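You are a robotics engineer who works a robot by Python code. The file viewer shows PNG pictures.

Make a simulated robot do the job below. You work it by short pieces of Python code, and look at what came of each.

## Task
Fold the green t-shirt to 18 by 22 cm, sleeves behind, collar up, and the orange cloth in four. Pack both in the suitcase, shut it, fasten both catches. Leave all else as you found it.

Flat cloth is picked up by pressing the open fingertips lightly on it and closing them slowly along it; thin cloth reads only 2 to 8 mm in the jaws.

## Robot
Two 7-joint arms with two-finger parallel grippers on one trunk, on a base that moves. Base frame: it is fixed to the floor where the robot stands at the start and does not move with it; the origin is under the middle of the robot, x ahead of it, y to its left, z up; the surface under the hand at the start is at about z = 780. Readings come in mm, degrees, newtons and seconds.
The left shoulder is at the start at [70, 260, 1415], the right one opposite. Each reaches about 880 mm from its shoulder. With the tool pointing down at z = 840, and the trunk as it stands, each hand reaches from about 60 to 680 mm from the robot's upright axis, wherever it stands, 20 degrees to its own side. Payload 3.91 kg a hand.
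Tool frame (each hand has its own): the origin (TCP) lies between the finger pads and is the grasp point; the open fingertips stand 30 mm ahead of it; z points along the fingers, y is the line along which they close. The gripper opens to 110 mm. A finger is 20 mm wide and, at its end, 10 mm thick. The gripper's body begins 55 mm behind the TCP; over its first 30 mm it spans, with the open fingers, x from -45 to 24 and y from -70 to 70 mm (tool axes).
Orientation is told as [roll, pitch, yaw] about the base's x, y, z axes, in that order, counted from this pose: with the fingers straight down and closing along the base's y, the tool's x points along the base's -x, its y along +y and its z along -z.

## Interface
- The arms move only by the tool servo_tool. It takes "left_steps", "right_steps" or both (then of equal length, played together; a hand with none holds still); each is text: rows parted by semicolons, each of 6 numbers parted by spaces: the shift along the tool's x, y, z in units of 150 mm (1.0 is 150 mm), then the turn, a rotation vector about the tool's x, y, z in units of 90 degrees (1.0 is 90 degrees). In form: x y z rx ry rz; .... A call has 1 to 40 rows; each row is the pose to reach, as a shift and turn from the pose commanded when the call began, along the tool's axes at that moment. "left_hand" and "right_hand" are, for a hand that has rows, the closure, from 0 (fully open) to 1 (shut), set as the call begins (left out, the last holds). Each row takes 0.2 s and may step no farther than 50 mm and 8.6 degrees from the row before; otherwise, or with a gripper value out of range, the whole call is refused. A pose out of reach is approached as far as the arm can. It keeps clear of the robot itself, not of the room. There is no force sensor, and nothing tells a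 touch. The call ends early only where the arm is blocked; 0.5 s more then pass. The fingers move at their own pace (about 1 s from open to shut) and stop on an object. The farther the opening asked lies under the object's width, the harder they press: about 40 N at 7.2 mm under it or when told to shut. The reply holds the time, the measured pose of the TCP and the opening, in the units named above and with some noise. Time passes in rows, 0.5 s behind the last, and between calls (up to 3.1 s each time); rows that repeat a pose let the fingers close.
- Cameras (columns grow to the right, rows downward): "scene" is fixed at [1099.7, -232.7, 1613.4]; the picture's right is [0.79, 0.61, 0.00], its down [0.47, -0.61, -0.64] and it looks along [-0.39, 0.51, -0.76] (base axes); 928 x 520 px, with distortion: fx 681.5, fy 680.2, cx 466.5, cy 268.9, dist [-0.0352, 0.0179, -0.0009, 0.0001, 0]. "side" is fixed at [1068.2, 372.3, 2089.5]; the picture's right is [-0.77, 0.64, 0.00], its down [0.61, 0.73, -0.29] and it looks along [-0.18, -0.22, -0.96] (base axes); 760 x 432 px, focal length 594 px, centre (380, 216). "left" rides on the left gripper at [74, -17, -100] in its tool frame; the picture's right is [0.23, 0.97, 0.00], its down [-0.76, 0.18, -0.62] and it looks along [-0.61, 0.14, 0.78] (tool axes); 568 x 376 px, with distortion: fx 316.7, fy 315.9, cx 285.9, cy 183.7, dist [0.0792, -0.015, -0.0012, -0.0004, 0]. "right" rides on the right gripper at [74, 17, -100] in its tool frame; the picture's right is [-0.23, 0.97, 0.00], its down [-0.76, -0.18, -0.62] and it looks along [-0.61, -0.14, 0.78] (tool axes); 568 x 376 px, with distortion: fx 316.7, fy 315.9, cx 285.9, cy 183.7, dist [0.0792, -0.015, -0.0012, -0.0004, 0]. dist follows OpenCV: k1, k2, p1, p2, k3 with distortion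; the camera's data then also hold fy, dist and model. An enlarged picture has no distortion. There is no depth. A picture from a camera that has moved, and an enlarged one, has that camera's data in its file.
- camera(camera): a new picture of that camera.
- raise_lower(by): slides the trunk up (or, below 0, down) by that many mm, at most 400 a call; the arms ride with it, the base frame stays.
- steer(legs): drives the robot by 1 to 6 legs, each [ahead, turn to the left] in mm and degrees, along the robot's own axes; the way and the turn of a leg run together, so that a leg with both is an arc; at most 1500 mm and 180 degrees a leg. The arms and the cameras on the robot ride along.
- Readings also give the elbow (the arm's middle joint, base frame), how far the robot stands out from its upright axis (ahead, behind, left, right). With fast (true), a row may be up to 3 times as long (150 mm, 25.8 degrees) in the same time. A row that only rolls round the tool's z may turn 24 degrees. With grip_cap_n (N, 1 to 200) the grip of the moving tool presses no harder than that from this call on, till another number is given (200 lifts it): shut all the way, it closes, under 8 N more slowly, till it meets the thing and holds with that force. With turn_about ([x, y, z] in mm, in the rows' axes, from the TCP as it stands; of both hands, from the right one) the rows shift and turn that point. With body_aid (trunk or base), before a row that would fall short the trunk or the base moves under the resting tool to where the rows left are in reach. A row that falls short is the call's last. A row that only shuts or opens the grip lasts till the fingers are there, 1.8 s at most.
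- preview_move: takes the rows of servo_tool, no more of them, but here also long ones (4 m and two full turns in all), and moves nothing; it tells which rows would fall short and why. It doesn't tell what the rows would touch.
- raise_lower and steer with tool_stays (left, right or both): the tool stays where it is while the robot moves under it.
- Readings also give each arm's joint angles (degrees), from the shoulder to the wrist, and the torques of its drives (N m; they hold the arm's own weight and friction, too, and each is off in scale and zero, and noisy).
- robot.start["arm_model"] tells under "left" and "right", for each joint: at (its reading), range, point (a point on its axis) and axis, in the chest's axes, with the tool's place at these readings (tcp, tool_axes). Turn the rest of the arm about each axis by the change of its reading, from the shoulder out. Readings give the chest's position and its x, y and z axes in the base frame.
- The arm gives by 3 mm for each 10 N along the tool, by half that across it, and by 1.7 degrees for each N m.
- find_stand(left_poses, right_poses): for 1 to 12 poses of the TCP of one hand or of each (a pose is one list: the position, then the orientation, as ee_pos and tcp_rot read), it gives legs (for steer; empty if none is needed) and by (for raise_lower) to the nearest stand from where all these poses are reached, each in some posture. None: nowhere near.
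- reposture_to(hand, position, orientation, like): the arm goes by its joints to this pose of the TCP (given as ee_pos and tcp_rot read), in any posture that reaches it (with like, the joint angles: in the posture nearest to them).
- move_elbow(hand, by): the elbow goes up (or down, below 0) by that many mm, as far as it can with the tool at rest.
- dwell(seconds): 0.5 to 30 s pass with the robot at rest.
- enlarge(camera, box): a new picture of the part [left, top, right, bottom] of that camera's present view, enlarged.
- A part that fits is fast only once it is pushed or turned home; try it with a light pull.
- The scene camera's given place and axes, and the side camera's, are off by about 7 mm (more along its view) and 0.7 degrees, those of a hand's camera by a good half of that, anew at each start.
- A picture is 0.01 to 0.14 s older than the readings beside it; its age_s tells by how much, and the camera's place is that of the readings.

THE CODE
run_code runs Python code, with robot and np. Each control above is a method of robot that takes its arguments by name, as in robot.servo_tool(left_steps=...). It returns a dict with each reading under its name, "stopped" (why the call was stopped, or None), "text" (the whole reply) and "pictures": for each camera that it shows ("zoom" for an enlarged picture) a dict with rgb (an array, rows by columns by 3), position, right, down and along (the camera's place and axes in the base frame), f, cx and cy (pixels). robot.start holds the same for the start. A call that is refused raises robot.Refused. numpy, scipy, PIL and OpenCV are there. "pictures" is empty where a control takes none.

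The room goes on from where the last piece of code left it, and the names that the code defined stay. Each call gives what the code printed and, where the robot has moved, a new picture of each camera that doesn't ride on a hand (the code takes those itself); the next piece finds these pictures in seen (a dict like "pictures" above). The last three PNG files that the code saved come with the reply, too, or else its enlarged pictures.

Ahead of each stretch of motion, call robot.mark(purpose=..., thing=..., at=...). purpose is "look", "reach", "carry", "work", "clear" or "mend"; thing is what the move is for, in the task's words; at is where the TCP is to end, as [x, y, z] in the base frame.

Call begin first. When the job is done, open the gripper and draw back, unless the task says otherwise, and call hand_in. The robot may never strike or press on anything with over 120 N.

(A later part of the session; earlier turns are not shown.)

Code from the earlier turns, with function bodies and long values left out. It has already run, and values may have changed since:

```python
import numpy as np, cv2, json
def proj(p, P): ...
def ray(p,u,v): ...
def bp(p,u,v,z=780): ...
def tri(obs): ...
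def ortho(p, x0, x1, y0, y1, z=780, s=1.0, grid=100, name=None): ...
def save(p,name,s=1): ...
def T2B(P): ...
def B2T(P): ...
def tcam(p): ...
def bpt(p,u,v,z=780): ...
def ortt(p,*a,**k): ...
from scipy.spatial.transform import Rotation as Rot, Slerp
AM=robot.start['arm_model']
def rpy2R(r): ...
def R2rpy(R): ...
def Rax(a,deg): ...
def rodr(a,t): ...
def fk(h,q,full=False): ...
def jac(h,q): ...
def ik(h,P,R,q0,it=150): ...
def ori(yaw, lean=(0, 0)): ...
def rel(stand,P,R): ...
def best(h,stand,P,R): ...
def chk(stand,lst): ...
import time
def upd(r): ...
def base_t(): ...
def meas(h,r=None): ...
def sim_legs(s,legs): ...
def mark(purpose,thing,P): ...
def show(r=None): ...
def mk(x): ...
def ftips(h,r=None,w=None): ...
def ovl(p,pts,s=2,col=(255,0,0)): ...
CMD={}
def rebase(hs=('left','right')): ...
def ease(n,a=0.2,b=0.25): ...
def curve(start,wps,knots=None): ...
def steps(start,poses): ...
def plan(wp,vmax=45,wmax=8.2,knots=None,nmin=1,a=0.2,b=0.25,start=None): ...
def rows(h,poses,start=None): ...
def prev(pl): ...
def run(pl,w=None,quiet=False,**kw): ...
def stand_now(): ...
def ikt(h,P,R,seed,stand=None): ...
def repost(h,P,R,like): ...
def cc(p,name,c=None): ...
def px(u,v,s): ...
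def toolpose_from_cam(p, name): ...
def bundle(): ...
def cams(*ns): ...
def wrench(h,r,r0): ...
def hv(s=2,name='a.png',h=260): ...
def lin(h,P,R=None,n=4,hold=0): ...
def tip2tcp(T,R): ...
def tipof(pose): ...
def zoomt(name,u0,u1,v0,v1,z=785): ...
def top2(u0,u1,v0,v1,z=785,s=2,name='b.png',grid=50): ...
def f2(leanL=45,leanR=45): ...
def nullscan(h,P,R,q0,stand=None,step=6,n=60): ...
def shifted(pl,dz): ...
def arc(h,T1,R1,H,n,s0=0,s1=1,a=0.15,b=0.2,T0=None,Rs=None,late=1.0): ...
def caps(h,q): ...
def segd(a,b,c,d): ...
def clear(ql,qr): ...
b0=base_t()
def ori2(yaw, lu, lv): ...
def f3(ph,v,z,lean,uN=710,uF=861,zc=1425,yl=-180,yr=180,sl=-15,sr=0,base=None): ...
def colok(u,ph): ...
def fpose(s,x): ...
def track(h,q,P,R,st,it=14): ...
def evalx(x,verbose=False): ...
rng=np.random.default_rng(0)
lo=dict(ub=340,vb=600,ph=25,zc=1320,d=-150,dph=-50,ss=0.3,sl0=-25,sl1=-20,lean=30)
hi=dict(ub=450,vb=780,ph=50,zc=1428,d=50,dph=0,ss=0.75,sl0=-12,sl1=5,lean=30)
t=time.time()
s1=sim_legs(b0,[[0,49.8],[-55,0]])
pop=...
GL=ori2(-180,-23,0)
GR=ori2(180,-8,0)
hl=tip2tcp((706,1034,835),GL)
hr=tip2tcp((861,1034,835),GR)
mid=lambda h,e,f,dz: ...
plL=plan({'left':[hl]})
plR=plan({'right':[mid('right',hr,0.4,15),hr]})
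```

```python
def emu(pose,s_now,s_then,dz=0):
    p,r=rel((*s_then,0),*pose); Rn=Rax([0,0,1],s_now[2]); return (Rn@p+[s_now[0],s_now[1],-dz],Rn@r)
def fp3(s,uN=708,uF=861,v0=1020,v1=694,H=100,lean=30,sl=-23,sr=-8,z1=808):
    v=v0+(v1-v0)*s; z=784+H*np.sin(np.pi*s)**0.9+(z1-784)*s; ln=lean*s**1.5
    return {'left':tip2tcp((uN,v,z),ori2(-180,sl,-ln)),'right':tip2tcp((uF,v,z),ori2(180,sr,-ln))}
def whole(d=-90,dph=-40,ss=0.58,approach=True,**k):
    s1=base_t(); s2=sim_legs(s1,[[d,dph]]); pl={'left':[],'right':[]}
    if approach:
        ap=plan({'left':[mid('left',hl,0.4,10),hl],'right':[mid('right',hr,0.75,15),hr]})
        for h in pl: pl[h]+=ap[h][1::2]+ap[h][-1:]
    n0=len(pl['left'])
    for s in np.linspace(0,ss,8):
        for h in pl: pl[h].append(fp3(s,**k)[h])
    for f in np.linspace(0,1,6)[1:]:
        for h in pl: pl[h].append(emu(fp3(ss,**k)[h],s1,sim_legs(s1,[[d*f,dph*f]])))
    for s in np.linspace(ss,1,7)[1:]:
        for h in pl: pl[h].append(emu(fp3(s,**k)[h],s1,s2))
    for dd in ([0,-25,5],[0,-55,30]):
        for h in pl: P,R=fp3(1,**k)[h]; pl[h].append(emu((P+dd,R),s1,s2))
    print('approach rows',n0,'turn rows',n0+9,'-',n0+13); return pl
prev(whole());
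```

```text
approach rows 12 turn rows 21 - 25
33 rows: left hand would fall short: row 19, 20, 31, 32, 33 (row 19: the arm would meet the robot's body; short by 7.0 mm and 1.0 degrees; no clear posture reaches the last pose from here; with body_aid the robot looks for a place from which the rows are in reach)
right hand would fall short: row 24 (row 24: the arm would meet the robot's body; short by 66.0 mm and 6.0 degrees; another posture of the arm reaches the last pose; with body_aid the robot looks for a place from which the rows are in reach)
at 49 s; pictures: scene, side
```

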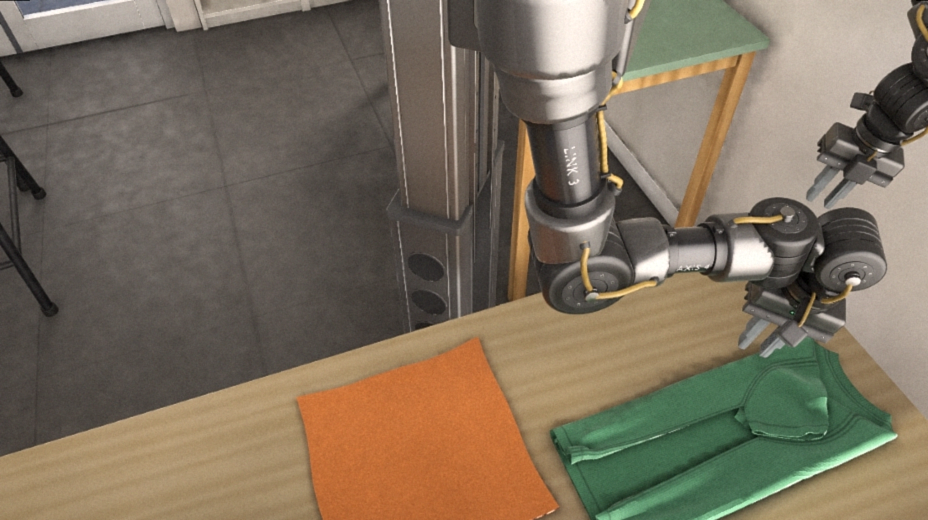

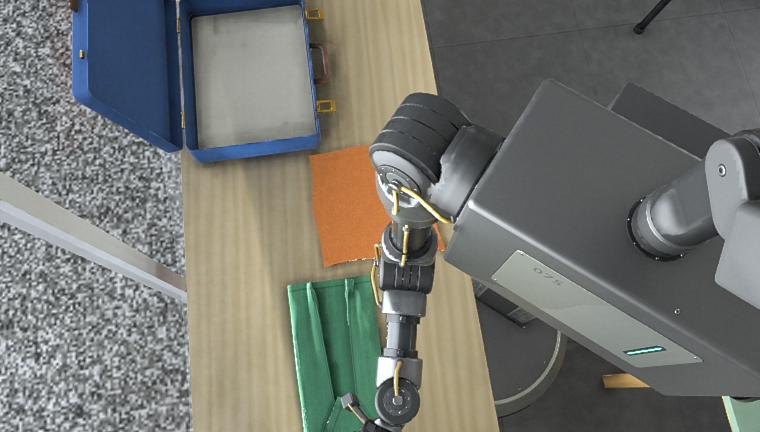

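```python
def whole(turns,approach=True,s0=0,**k):
    s1=base_t(); pl={'left':[],'right':[]}; lab=[]
    if approach:
        ap=plan({'left':[mid('left',hl,0.4,10),hl],'right':[mid('right',hr,0.75,15),hr]})
        for h in pl: pl[h]+=ap[h][2::3]+ap[h][-1:]
        lab+=['a']*len(pl['left'])
    cur=s1; sp=s0
    for ss,d,dph in list(turns)+[(1,0,0)]:
        for s in np.linspace(sp,ss,int(np.ceil((ss-sp)/0.09))+1)[(0 if sp==s0 else 1):]:
            for h in pl: pl[h].append(emu(fp3(s,**k)[h],s1,cur))
            lab.append(round(s,2))
        if dph:
            for f in np.linspace(0,1,5)[1:]:
                for h in pl: pl[h].append(emu(fp3(ss,**k)[h],s1,sim_legs(cur,[[d*f,dph*f]])))
                lab.append('T')
        cur=sim_legs(cur,[[d,dph]]); sp=ss
    for dd in ([0,-25,5],[0,-55,30]):
        for h in pl: P,R=fp3(1,**k)[h]; pl[h].append(emu((P+dd,R),s1,cur))
        lab.append('r')
    return pl,lab
import re
def prevs(pl,lab=None):
    r=robot.preview_move(**{h+'_steps':rows(h,p) for h,p in pl.items()}); t=r['text']; o=[]
    for m in re.finditer(r'(left|right) hand would fall short: row ([\d, ]+) \(row \d+: ([^;]*); short by ([\d.]+) mm',t):
        ii=[int(i) for i in m.group(2).split(',')]
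        o.append((m.group(1),[(str(lab[i-1]) if lab else i) for i in ii],m.group(3)[:32],m.group(4)))
    return o or ('ok' if 'every row' in t else t)
for turns in ([(0.48,-60,-35)],[(0.5,-30,-45)],[(0.42,-30,-25),(0.72,-40,-28)],[(0.45,-40,-28),(0.78,-40,-28)],[(0.45,0,-28),(0.78,-50,-30)]):
    for k in (dict(),dict(lean=20)):
        print(turns,k,prevs(*whole(turns,**k)))
```

```text
[(0.48, -60, -35)] {} [('left', ['0.83', '0.91', '1.0', 'r', 'r'], "the arm would meet the robot's b", '32.0')]
[(0.48, -60, -35)] {'lean': 20} [('left', ['0.91', '1.0', 'r', 'r'], "the arm would meet the robot's b", '25.0')]
[(0.5, -30, -45)] {} [('left', ['0.5', '1.0', 'r', 'r'], "the arm would meet the robot's b", '8.0'), ('right', ['T'], "the arm would meet the robot's b", '44.0')]
[(0.5, -30, -45)] {'lean': 20} [('left', ['0.92', '1.0', 'r', 'r'], "the arm would meet the robot's b", '33.0'), ('right', ['T'], "the arm would meet the robot's b", '89.0')]
[(0.42, -30, -25), (0.72, -40, -28)] {} [('left', ['0.72', 'T', 'T', '0.93', '1.0', 'r', 'r'], "the arm would meet the robot's b", '27.0'), ('right', ['T'], "the arm would meet the robot's b", '10.0')]
[(0.42, -30, -25), (0.72, -40, -28)] {'lean': 20} [('left', ['1.0', 'r', 'r'], "the arm would meet the robot's b", '10.0'), ('right', ['T'], "the arm would meet the robot's b", '10.0')]
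[(0.45, -40, -28), (0.78, -40, -28)] {} [('left', ['0.7', '0.78', 'T', 'T', '0.93', '1.0', 'r', 'r'], "the arm would meet the robot's b", '9.0'), ('right', ['T'], "the arm would meet the robot's b", '22.0')]
[(0.45, -40, -28), (0.78, -40, -28)] {'lean': 20} [('left', ['0.78', 'r', 'r'], "the arm would meet the robot's b", '9.0'), ('right', ['T'], "the arm would meet the robot's b", '44.0')]
[(0.45, 0, -28), (0.78, -50, -30)] {} [('left', ['0.62', '0.7', '0.78', 'T', 'T', 'T', 'T', '0.93', '1.0', 'r', 'r'], "the arm would meet the robot's b", '6.0'), ('right', ['0.7', '0.78', 'T', 'T', 'T', 'T', '0.85', '0.93'], "the arm would meet the robot's b", '27.0')]
[(0.45, 0, -28), (0.78, -50, -30)] {'lean': 20} [('left', ['0.7', '0.78', 'T', 'T', '1.0', 'r', 'r'], "the arm would meet the robot's b", '7.0'), ('right', ['T'], "the arm would meet the robot's b", '23.0')]
at 49 s; pictures: scene, side
```

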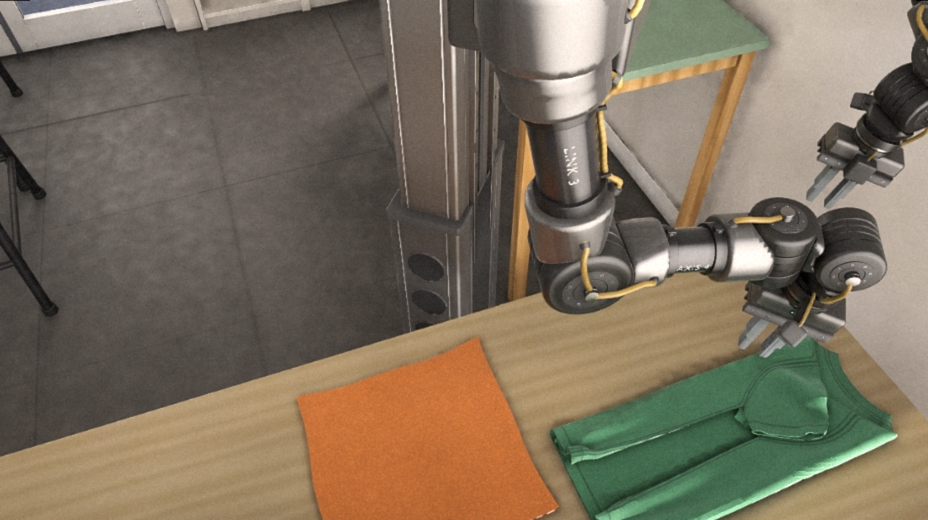

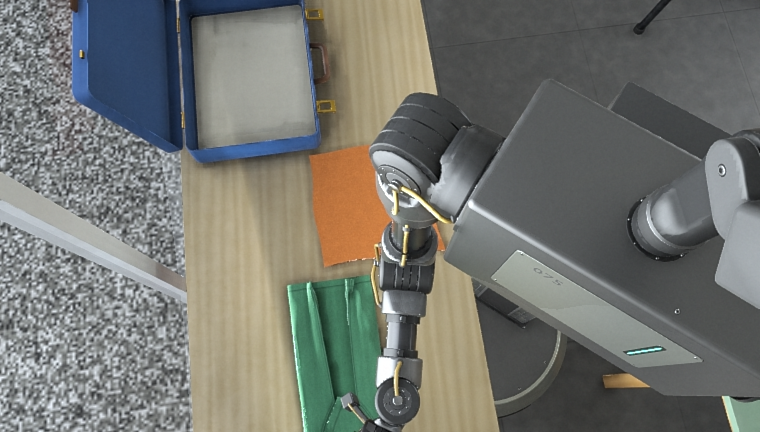

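```python
def whole(turns,approach=True,s0=0,**k):
    s1=base_t(); pl={'left':[],'right':[]}; lab=[]
    if approach:
        ap=plan({'left':[mid('left',hl,0.4,10),hl],'right':[mid('right',hr,0.75,15),hr]})
        for h in pl: pl[h]+=ap[h][2::3]+ap[h][-1:]
        lab+=['a']*len(pl['left'])
    cur=s1; sp=s0
    for ss,legs in list(turns)+[(1,[])]:
        for s in np.linspace(sp,ss,int(np.ceil((ss-sp)/0.1))+1)[(0 if sp==s0 else 1):]:
            for h in pl: pl[h].append(emu(fp3(s,**k)[h],s1,cur))
            lab.append(round(s,2))
        for d,dph in legs:
            for f in np.linspace(0,1,4)[1:]:
                for h in pl: pl[h].append(emu(fp3(ss,**k)[h],s1,sim_legs(cur,[[d*f,dph*f]])))
                lab.append('T%.1f'%ss)
            cur=sim_legs(cur,[[d,dph]])
        sp=ss
    ln=k.get('lean',30)
    for dv,dz,f in ((-25,3,0.75),(-55,25,0.5)):
        kk=dict(k); kk.update(v1=k.get('v1',694)+dv,z1=k.get('z1',808)+dz,lean=ln*f)
        for h in pl: pl[h].append(emu(fp3(1,**kk)[h],s1,cur))
        lab.append('r')
    return pl,lab
for turns in ([(0.47,[[-150,-32]])],[(0.47,[[-110,0],[-40,-35]])],[(0.47,[[-130,0],[0,-32]])],[(0.47,[[-130,-22]]),(0.78,[[-10,-22]])],[(0.47,[[-120,0],[0,-25]]),(0.82,[[0,-18]])]):
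    for k in (dict(),dict(lean=20),dict(lean=25,sl=-30)):
        print(turns,k,prevs(*whole(turns,**k)))
```

```text
[(0.47, [[-150, -32]])] {} [('left', ['0.91', '1.0', 'r', 'r'], "the arm would meet the robot's b", '22.0')]
[(0.47, [[-150, -32]])] {'lean': 20} [('left', ['1.0', 'r', 'r'], "the arm would meet the robot's b", '29.0')]
[(0.47, [[-150, -32]])] {'lean': 25, 'sl': -30} [('left', ['1.0', 'r', 'r'], "the arm would meet the robot's b", '24.0')]
[(0.47, [[-110, 0], [-40, -35]])] {} [('left', ['1.0'], "the arm would meet the robot's b", '43.0'), ('right', ['T0.5'], "the arm would meet the robot's b", '32.0')]
[(0.47, [[-110, 0], [-40, -35]])] {'lean': 20} [('right', ['T0.5'], "the arm would meet the robot's b", '41.0')]
[(0.47, [[-110, 0], [-40, -35]])] {'lean': 25, 'sl': -30} [('right', ['T0.5'], "the arm would meet the robot's b", '43.0')]
[(0.47, [[-130, 0], [0, -32]])] {} [('left', ['0.91', '1.0', 'r', 'r'], "the arm would meet the robot's b", '16.0')]
[(0.47, [[-130, 0], [0, -32]])] {'lean': 20} [('left', ['1.0'], "the arm would meet the robot's b", '8.0')]
[(0.47, [[-130, 0], [0, -32]])] {'lean': 25, 'sl': -30} ok
[(0.47, [[-130, -22]]), (0.78, [[-10, -22]])] {} [('left', ['T0.8'], 'the arm would meet the other arm', '39.0')]
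[(0.47, [[-130, -22]]), (0.78, [[-10, -22]])] {'lean': 20} ok
[(0.47, [[-130, -22]]), (0.78, [[-10, -22]])] {'lean': 25, 'sl': -30} ok
[(0.47, [[-120, 0], [0, -25]]), (0.82, [[0, -18]])] {} [('left', ['T0.8'], 'the arm would meet the other arm', '12.0')]
[(0.47, [[-120, 0], [0, -25]]), (0.82, [[0, -18]])] {'lean': 20} ok
[(0.47, [[-120, 0], [0, -25]]), (0.82, [[0, -18]])] {'lean': 25, 'sl': -30} ok
at 49 s; pictures: scene, side
```

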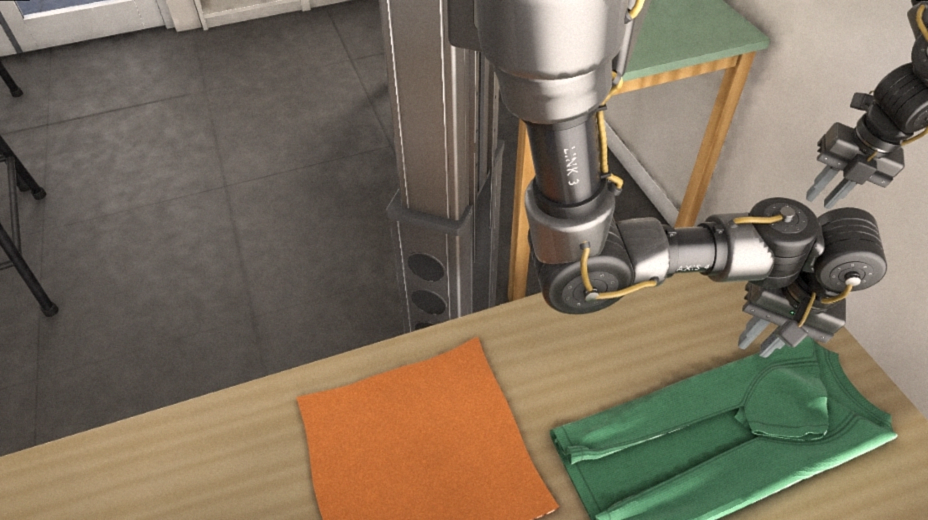

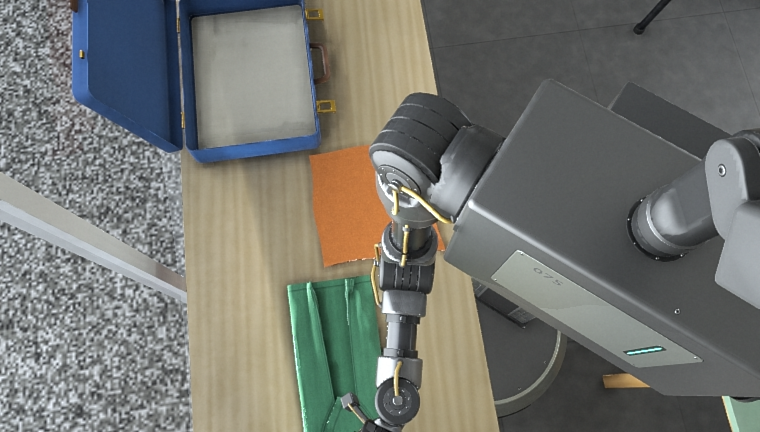

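```python
GL=ori2(-180,-20,2); GR=ori2(180,-6,2)
hl=tip2tcp((710,1031,822),GL); hr=tip2tcp((860,1031,822),GR)
pl=plan({'left':[mid('left',hl,0.5,22),hl],'right':[mid('right',hr,0.8,22),hr]},knots=[0,0.5,1])
pr=prev(pl)
if 'short' not in pr['text']:
    mark('reach','green t-shirt',hl[0])
    r=run(pl,w=36,grip_cap_n=20); a,b=hv()
    save(np.hstack([ortt(a,660,900,960,1120,z=785,s=3,grid=20),ortt(b,660,900,960,1120,z=785,s=3,grid=20)]),'b.png')
```

```text
21 rows: every row is in reach
t 53.5 stopped None base [377.3 721.6  49.9] chest z 1425.2
  left [ 699.7 1031.4  850.4] rpy [   2.    20.  -179.3] w 36.1 q [65, -3, -126, 75, -31, -24, -66] elb [ 473. 1169. 1249.]
  right [ 856.9 1031.5  852.1] rpy [   2.     6.  -179.7] w 36.1 q [23, -1, -20, 64, -3, -86, -109] elb [ 722.  753. 1090.]
   err left [ 0.  -0.5  0.2] tq [17.87, -0.33, 5.2, 1.81, 0.78, -0.37, 0.0]
   err right [ 0.  -0.5  0.3] tq [15.97, -3.11, 0.59, 8.52, 0.06, -0.16, -0.08]
at 53 s; pictures: scene, side, a.png, b.png
```

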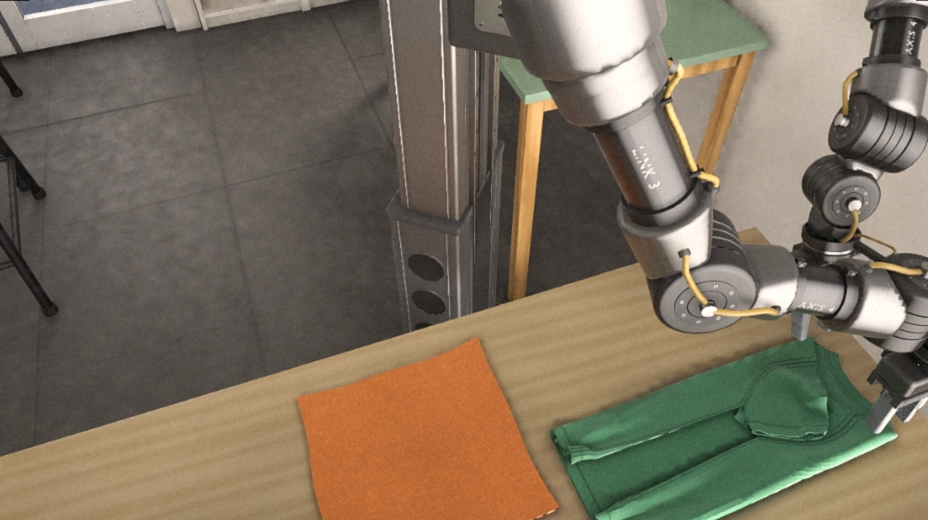

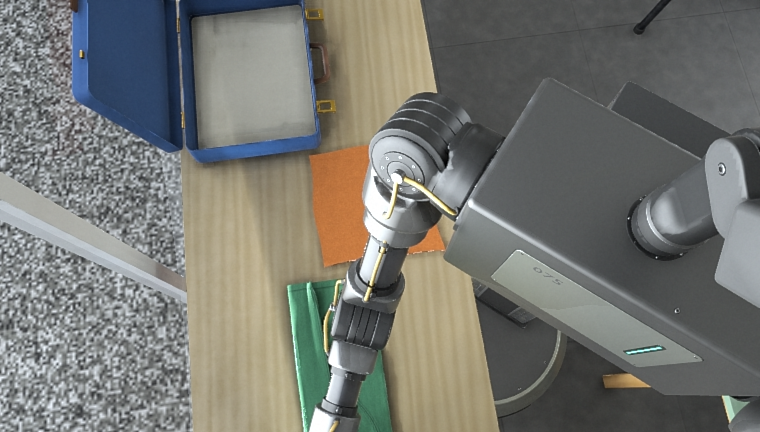

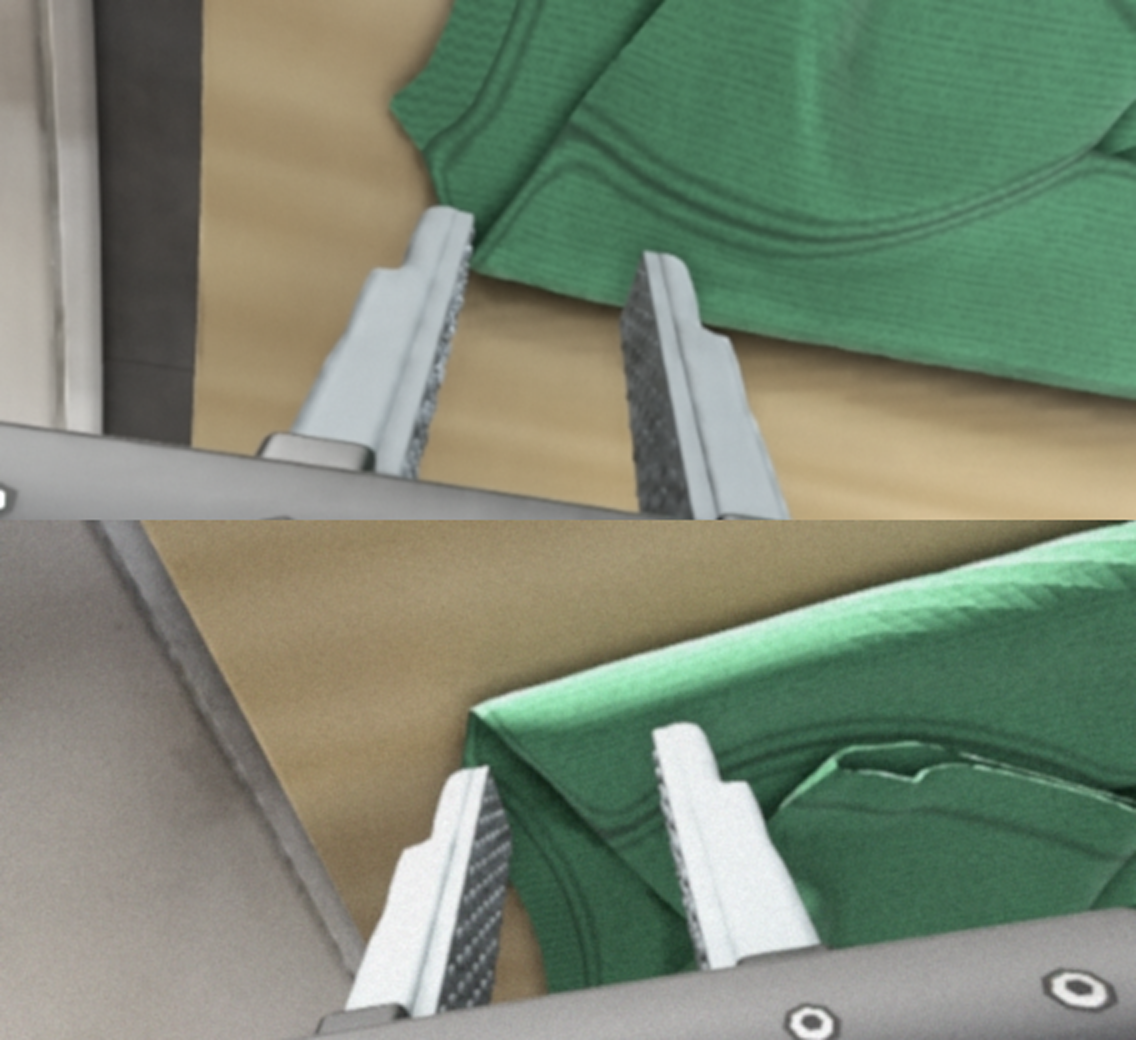

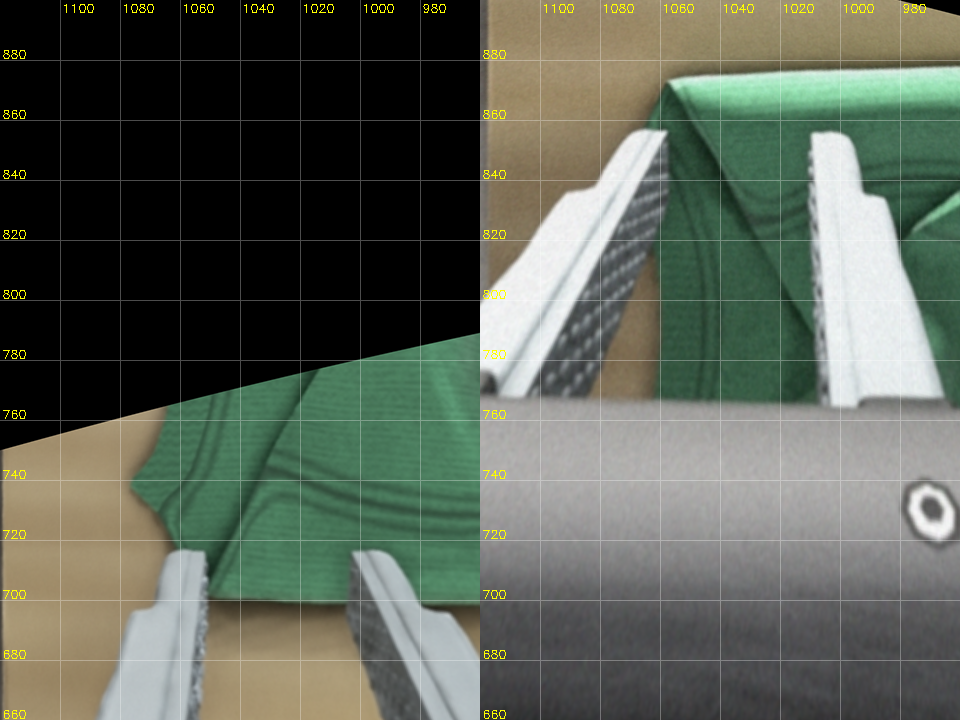

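```python
gl=tip2tcp((716,1029,785),GL); gr=tip2tcp((861,1031,782.5),GR)
mark('reach','green t-shirt',gl[0])
r=run(plan({'left':[gl],'right':[gr]},vmax=16,a=0,b=0.5))
a0,b0_=cams('left','right')
mark('work','green t-shirt',gl[0])
r=run({h:[CMD[h]]*3 for h in CMD},w=0,grip_cap_n=7.5)
a,b=cams('left','right')
save(np.vstack([np.hstack([a0['rgb'][:260],a['rgb'][:260]]),np.hstack([b0_['rgb'][:260],b['rgb'][:260]])]),'a.png',1.4)
```

```text
t 54.7 stopped None base [377.3 721.6  49.9] chest z 1425.5
  left [ 705.8 1029.5  815.5] rpy [   2.    20.2 -179.2] w 36.1 q [59, -4, -124, 66, -29, -22, -73] elb [ 467. 1147. 1217.]
  right [ 856.9 1031.8  814.4] rpy [   2.1    6.1 -179.7] w 36.1 q [25, -2, -20, 54, -2, -78, -108] elb [ 725.  764. 1096.]
   err left [ 0.1 -0.5  2.3] tq [15.07, -2.15, 4.88, 2.0, 0.28, -0.07, -0.05]
   err right [-0.9 -0.2  2.1] tq [15.83, -2.66, 0.78, 7.85, 0.11, 0.04, -0.05]
t 57.9 stopped None base [377.3 721.6  49.9] chest z 1425.4
  left [ 705.9 1029.1  815.1] rpy [   1.9   20.2 -179.3] w 6.6 q [59, -4, -124, 65, -29, -22, -73] elb [ 467. 1147. 1216.]
  right [ 857.  1031.8  814.4] rpy [   2.2    6.2 -179.5] w 4.6 q [25, -2, -21, 54, -3, -78, -108] elb [ 726.  765. 1096.]
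   err left [ 0.2 -0.9  1.9] tq [15.55, -1.49, 3.46, 1.62, 0.4, -0.21, -0.09]
   err right [-0.8 -0.2  2.1] tq [15.26, -2.86, 0.55, 7.18, 0.0, 0.01, -0.04]
at 58 s; pictures: scene, side, a.png
```

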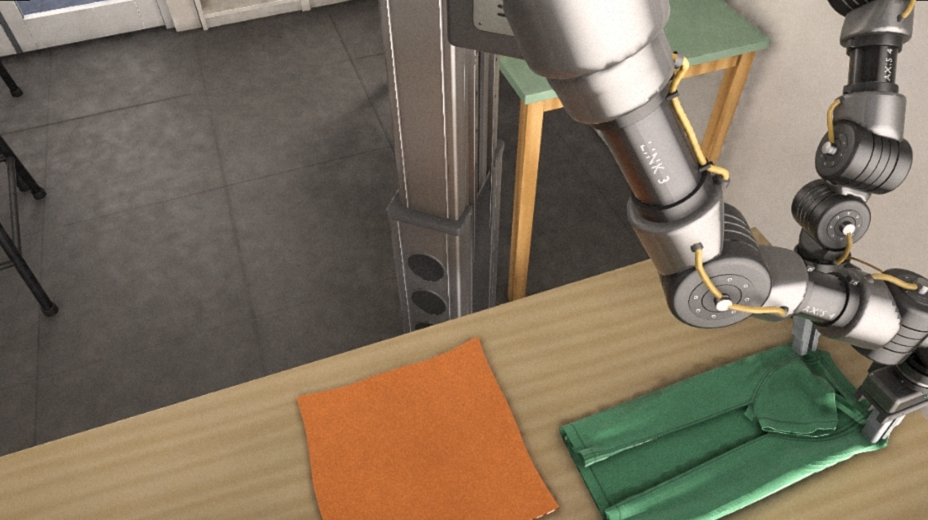

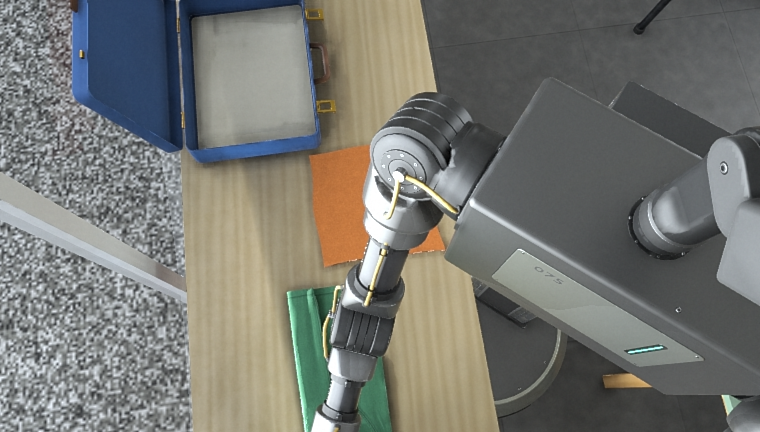

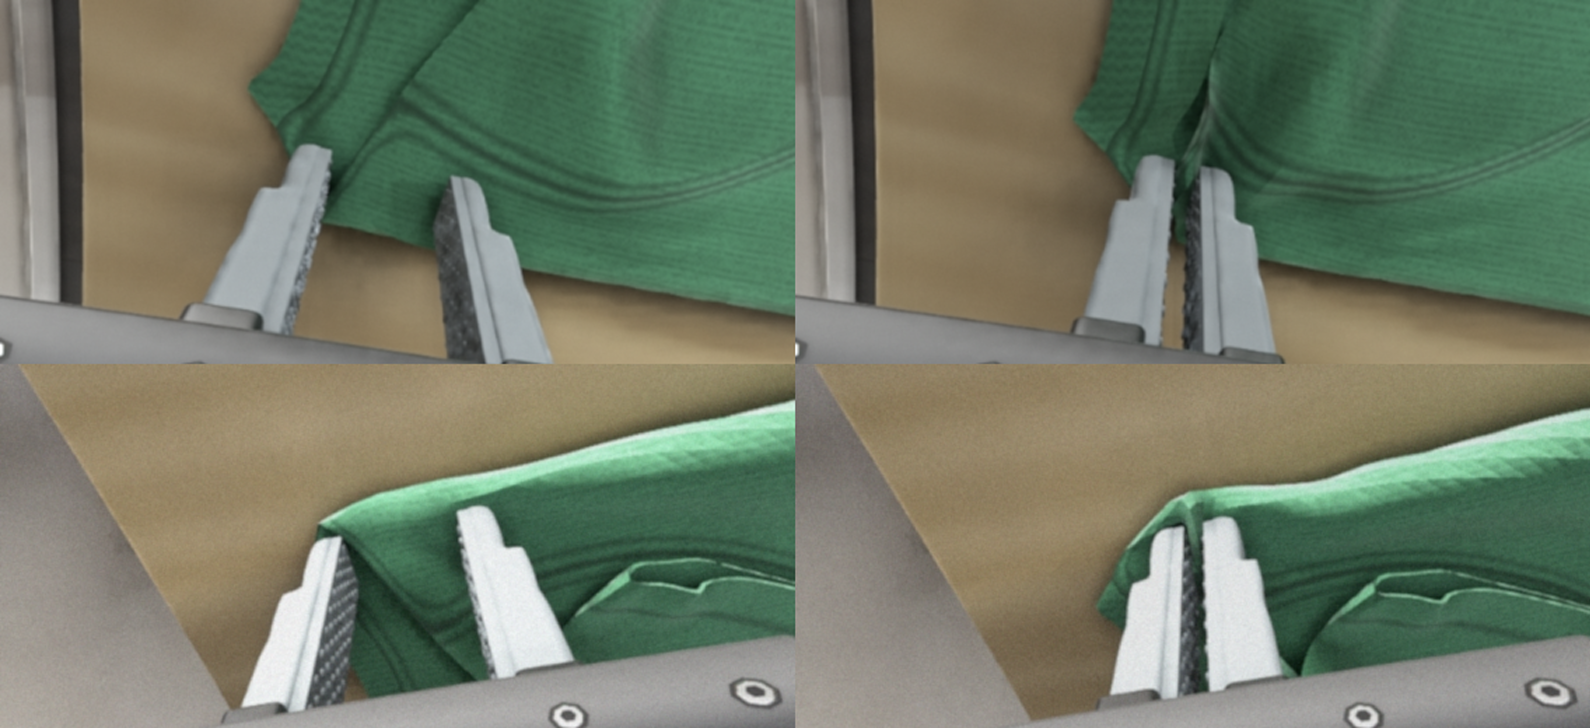

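```python
def fp3(s,v1=711,H=98,lean=25,sl=-30,sr=-8,z1=808,du=9):
    o={}
    for h,(u,v0,z0,yaw,l0,l1) in {'left':(716,1029,787,-180,-20,sl),'right':(861,1031,784.5,180,-6,sr)}.items():
        f=0.35*(1-np.cos(np.pi*s))/2+0.65*s
        v=v0+(v1-v0)*f; z=z0+H*max(np.sin(np.pi*s),0)**0.9+(z1-z0)*s; ln=2-(lean+2)*s**1.5
        o[h]=tip2tcp((u+du*s,v,z),ori2(yaw,l0+(l1-l0)*s,ln))
    return o
for turns in ([(0.47,[[-130,0],[0,-32]])],[(0.5,[[-130,0],[0,-32]])],[(0.47,[[-100,0],[-40,-30]])],[(0.5,[[-100,0],[-40,-32]])],[(0.5,[[-150,-33]])]):
    for k in (dict(),dict(lean=32)):
        print(turns,k,prevs(*whole(turns,approach=False,**k)))
```

```text
[(0.47, [[-130, 0], [0, -32]])] {} [('right', ['T0.5'], "the arm would meet the robot's b", '19.0')]
[(0.47, [[-130, 0], [0, -32]])] {'lean': 32} [('right', ['T0.5'], "the arm would meet the robot's b", '20.0')]
[(0.5, [[-130, 0], [0, -32]])] {} [('right', ['T0.5'], "the arm would meet the robot's b", '10.0')]
[(0.5, [[-130, 0], [0, -32]])] {'lean': 32} ok
[(0.47, [[-100, 0], [-40, -30]])] {} [('left', ['r', 'r'], "the arm would meet the robot's b", '15.0'), ('right', ['T0.5'], "the arm would meet the robot's b", '12.0')]
[(0.47, [[-100, 0], [-40, -30]])] {'lean': 32} [('left', ['1.0', 'r', 'r'], "the arm would meet the robot's b", '7.0')]
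[(0.5, [[-100, 0], [-40, -32]])] {} [('right', ['T0.5'], "the arm would meet the robot's b", '9.0')]
[(0.5, [[-100, 0], [-40, -32]])] {'lean': 32} [('left', ['r'], "the arm would meet the robot's b", '23.0')]
[(0.5, [[-150, -33]])] {} [('left', ['r', 'r'], "the arm would meet the robot's b", '31.0'), ('right', ['T0.5'], "the arm would meet the robot's b", '11.0')]
[(0.5, [[-150, -33]])] {'lean': 32} [('left', ['1.0', 'r', 'r'], "the arm would meet the robot's b", '14.0'), ('right', ['T0.5'], "the arm would meet the robot's b", '21.0')]
at 58 s; pictures: scene, side
```

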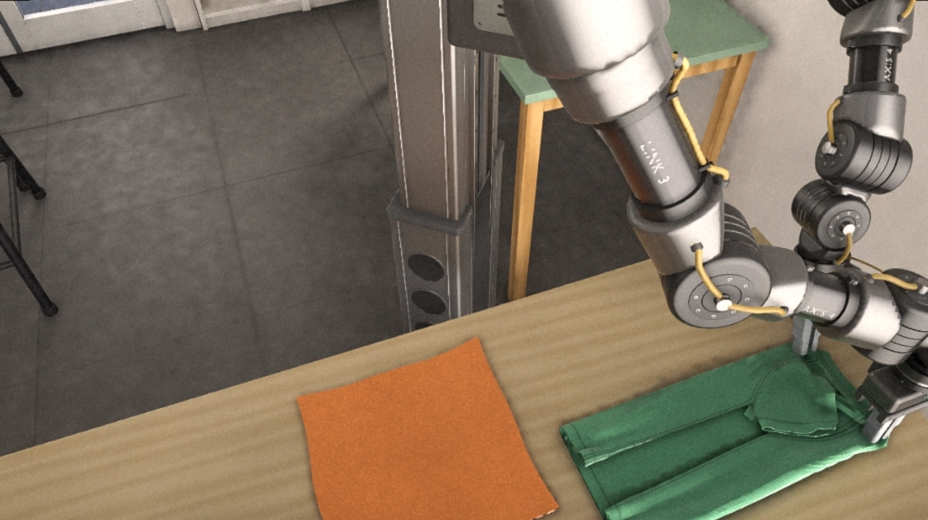

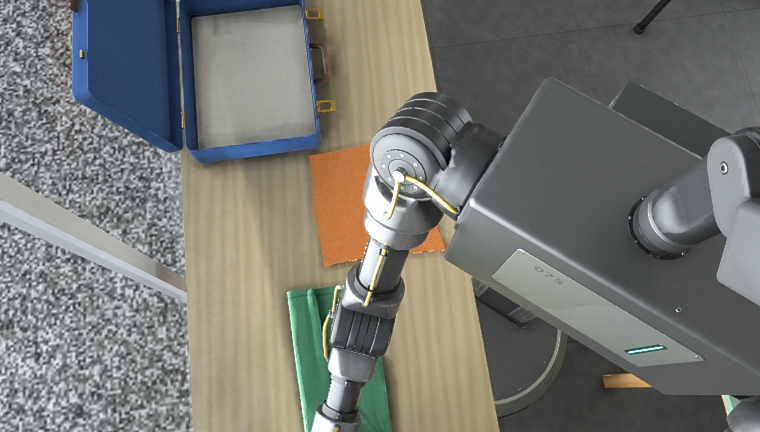

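```python
K=dict(lean=32,du=5)
res=prevs(*whole([(0.52,[[-135,0],[0,-31]])],approach=False,**K)); print(res)
ss=0.52 if res=='ok' else 0.5
S=ss*ease(12,0.3,0.25)
pl={h:[fp3(s,**K)[h] for s in S] for h in CMD}
print([steps(CMD[h],pl[h]) for h in pl])
mark('work','green t-shirt',fp3(1,**K)['left'][0])
r=run(pl,w=0,grip_cap_n=20); a,b=hv()
A,B=top2(650,950,600,1120)
```

```text
[('left', ['r'], "the arm would meet the robot's b", '5.0')]
[(np.float64(21.52167852426816), np.float64(1.7276232766817334)), (np.float64(21.774585713847493), np.float64(1.649544688216342))]
t 60.8 stopped None base [377.3 721.6  49.9] chest z 1424.8
  left [705.9 865.  922.7] rpy [-10.9  24.6 175.5] w 5.0 q [52, -17, -107, 83, -67, -60, -50] elb [ 508. 1058. 1201.]
  right [859.5 864.9 924.1] rpy [ -9.8   7.  179. ] w 3.8 q [-3, -4, 7, 111, -6, -96, -132] elb [ 614.  625. 1046.]
   err left [ 0.1 -0.3  0.4] tq [11.26, -6.42, 4.87, 4.19, 0.41, -0.6, -0.04]
   err right [-0.4 -0.9  0.5] tq [7.9, 0.09, -1.38, 8.17, -0.05, 0.12, -0.03]
at 61 s; pictures: scene, side, a.png, b.png
```

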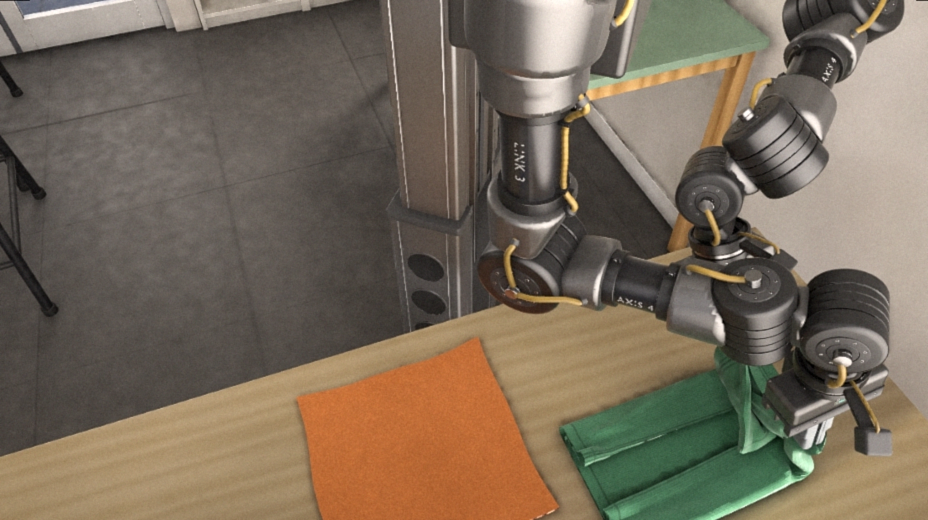

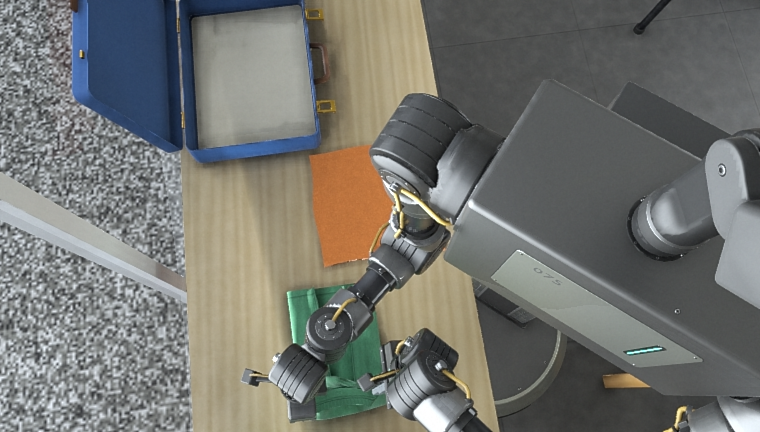

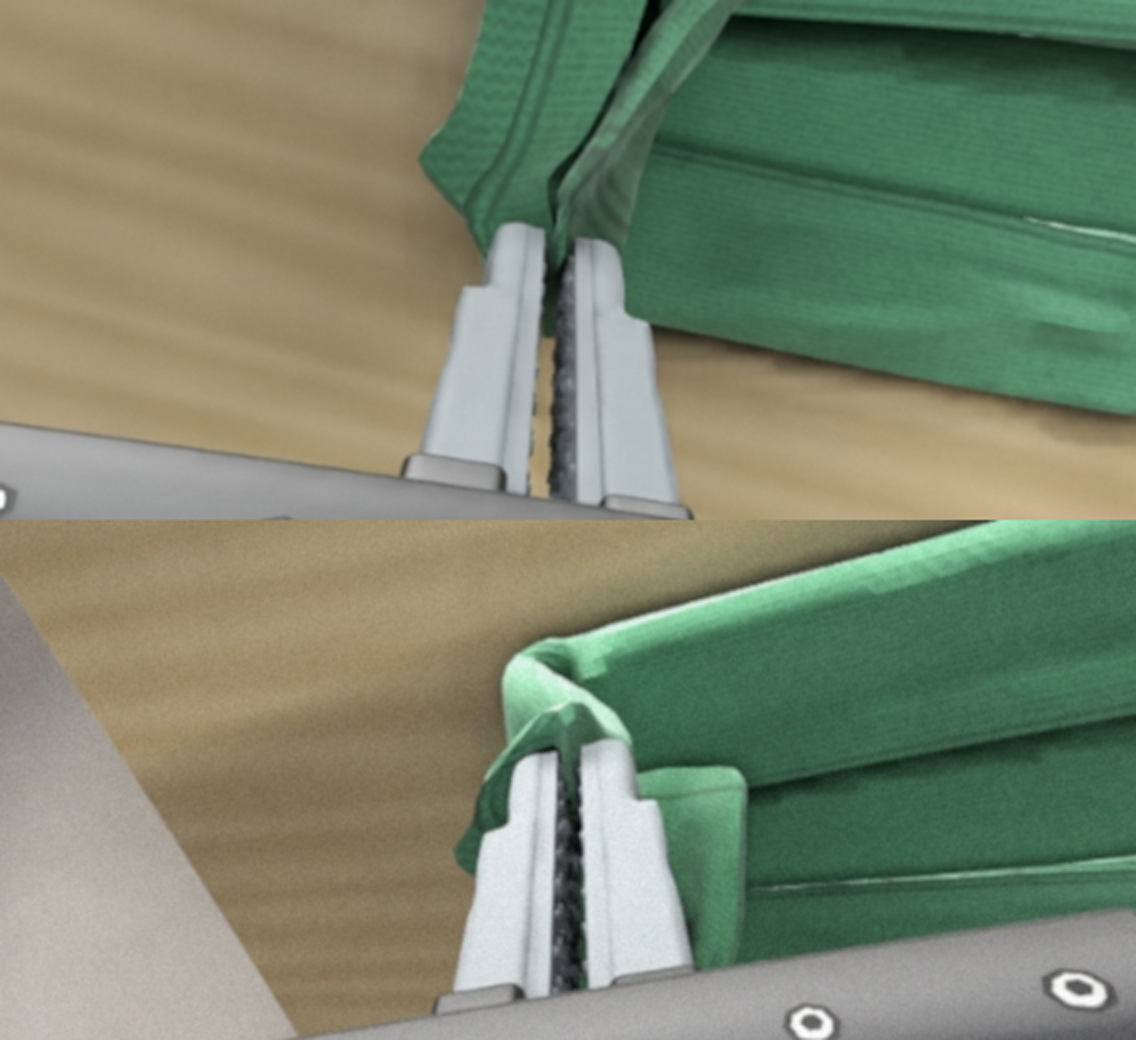

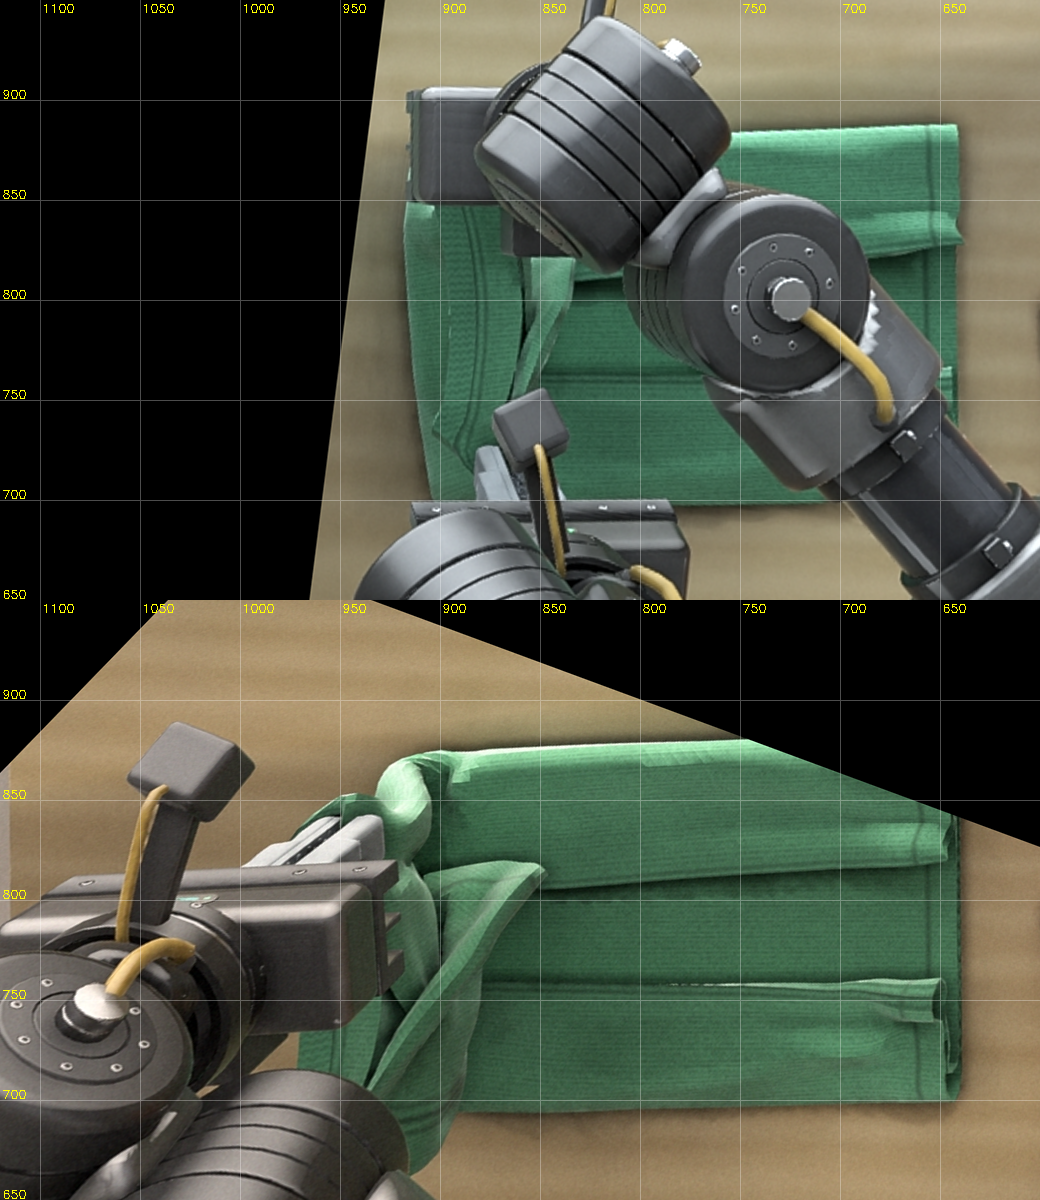

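```python
for legs in ([[-135,0],[0,-31]],[[-135,0],[0,-29]],[[-145,0],[0,-29]],[[-110,0],[-35,-30]],[[-125,0],[0,-33]]):
    print(legs,prevs(*whole([(0.5001,legs)],approach=False,s0=0.5,**K)))
```

```text
[[-135, 0], [0, -31]] [('left', ['r'], "the arm would meet the robot's b", '5.0')]
[[-135, 0], [0, -29]] [('left', ['r', 'r'], "the arm would meet the robot's b", '39.0')]
[[-145, 0], [0, -29]] [('left', ['r'], "the arm would meet the robot's b", '29.0')]
[[-110, 0], [-35, -30]] [('left', ['r', 'r'], "the arm would meet the robot's b", '35.0')]
[[-125, 0], [0, -33]] [('right', ['T0.5'], "the arm would meet the robot's b", '10.0')]
at 61 s; pictures: scene, side
```

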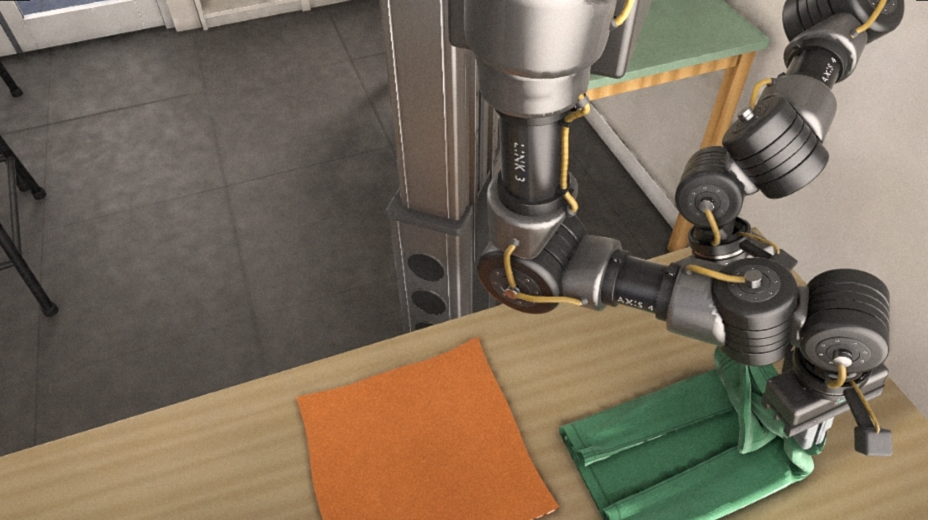

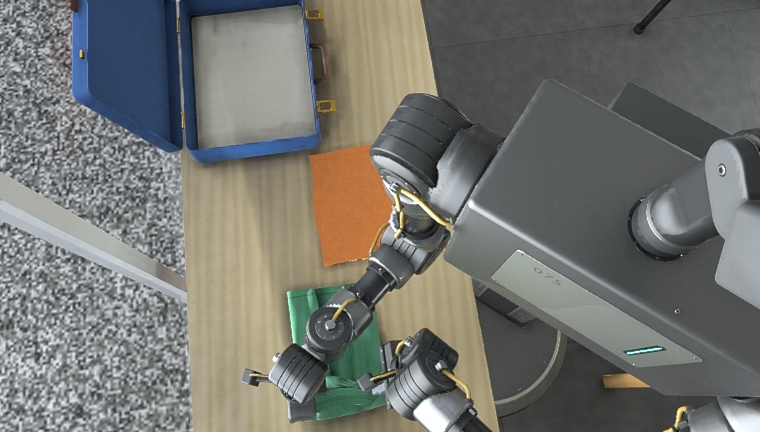

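```python
r=upd(robot.steer(legs=[[-138,0],[0,-31]],tool_stays='both')); show(); 
for h in CMD: print((meas(h)[0]-CMD[h][0]).round(1))
rebase()
print(prevs(*whole([],approach=False,s0=0.5,**K)))
A,B=top2(650,950,600,1120)
```

```text
t 67.9 stopped None base [290.  618.8  28.1] chest z 1424.3
  left [703.8 867.  922.2] rpy [-10.9  24.6 175.5] w 4.8 q [61, 8, -103, 89, -59, -53, -49] elb [ 509. 1052. 1236.]
  right [858.1 868.  923.9] rpy [-10.4   7.1 178.9] w 3.8 q [33, -12, -16, 57, -5, -79, -126] elb [ 633.  599. 1131.]
[-2.   1.7 -0.1]
[-1.7  2.2  0.3]
[('left', ['1.0', 'r', 'r'], "the arm would meet the robot's b", '30.0')]
at 68 s; pictures: scene, side, b.png
```

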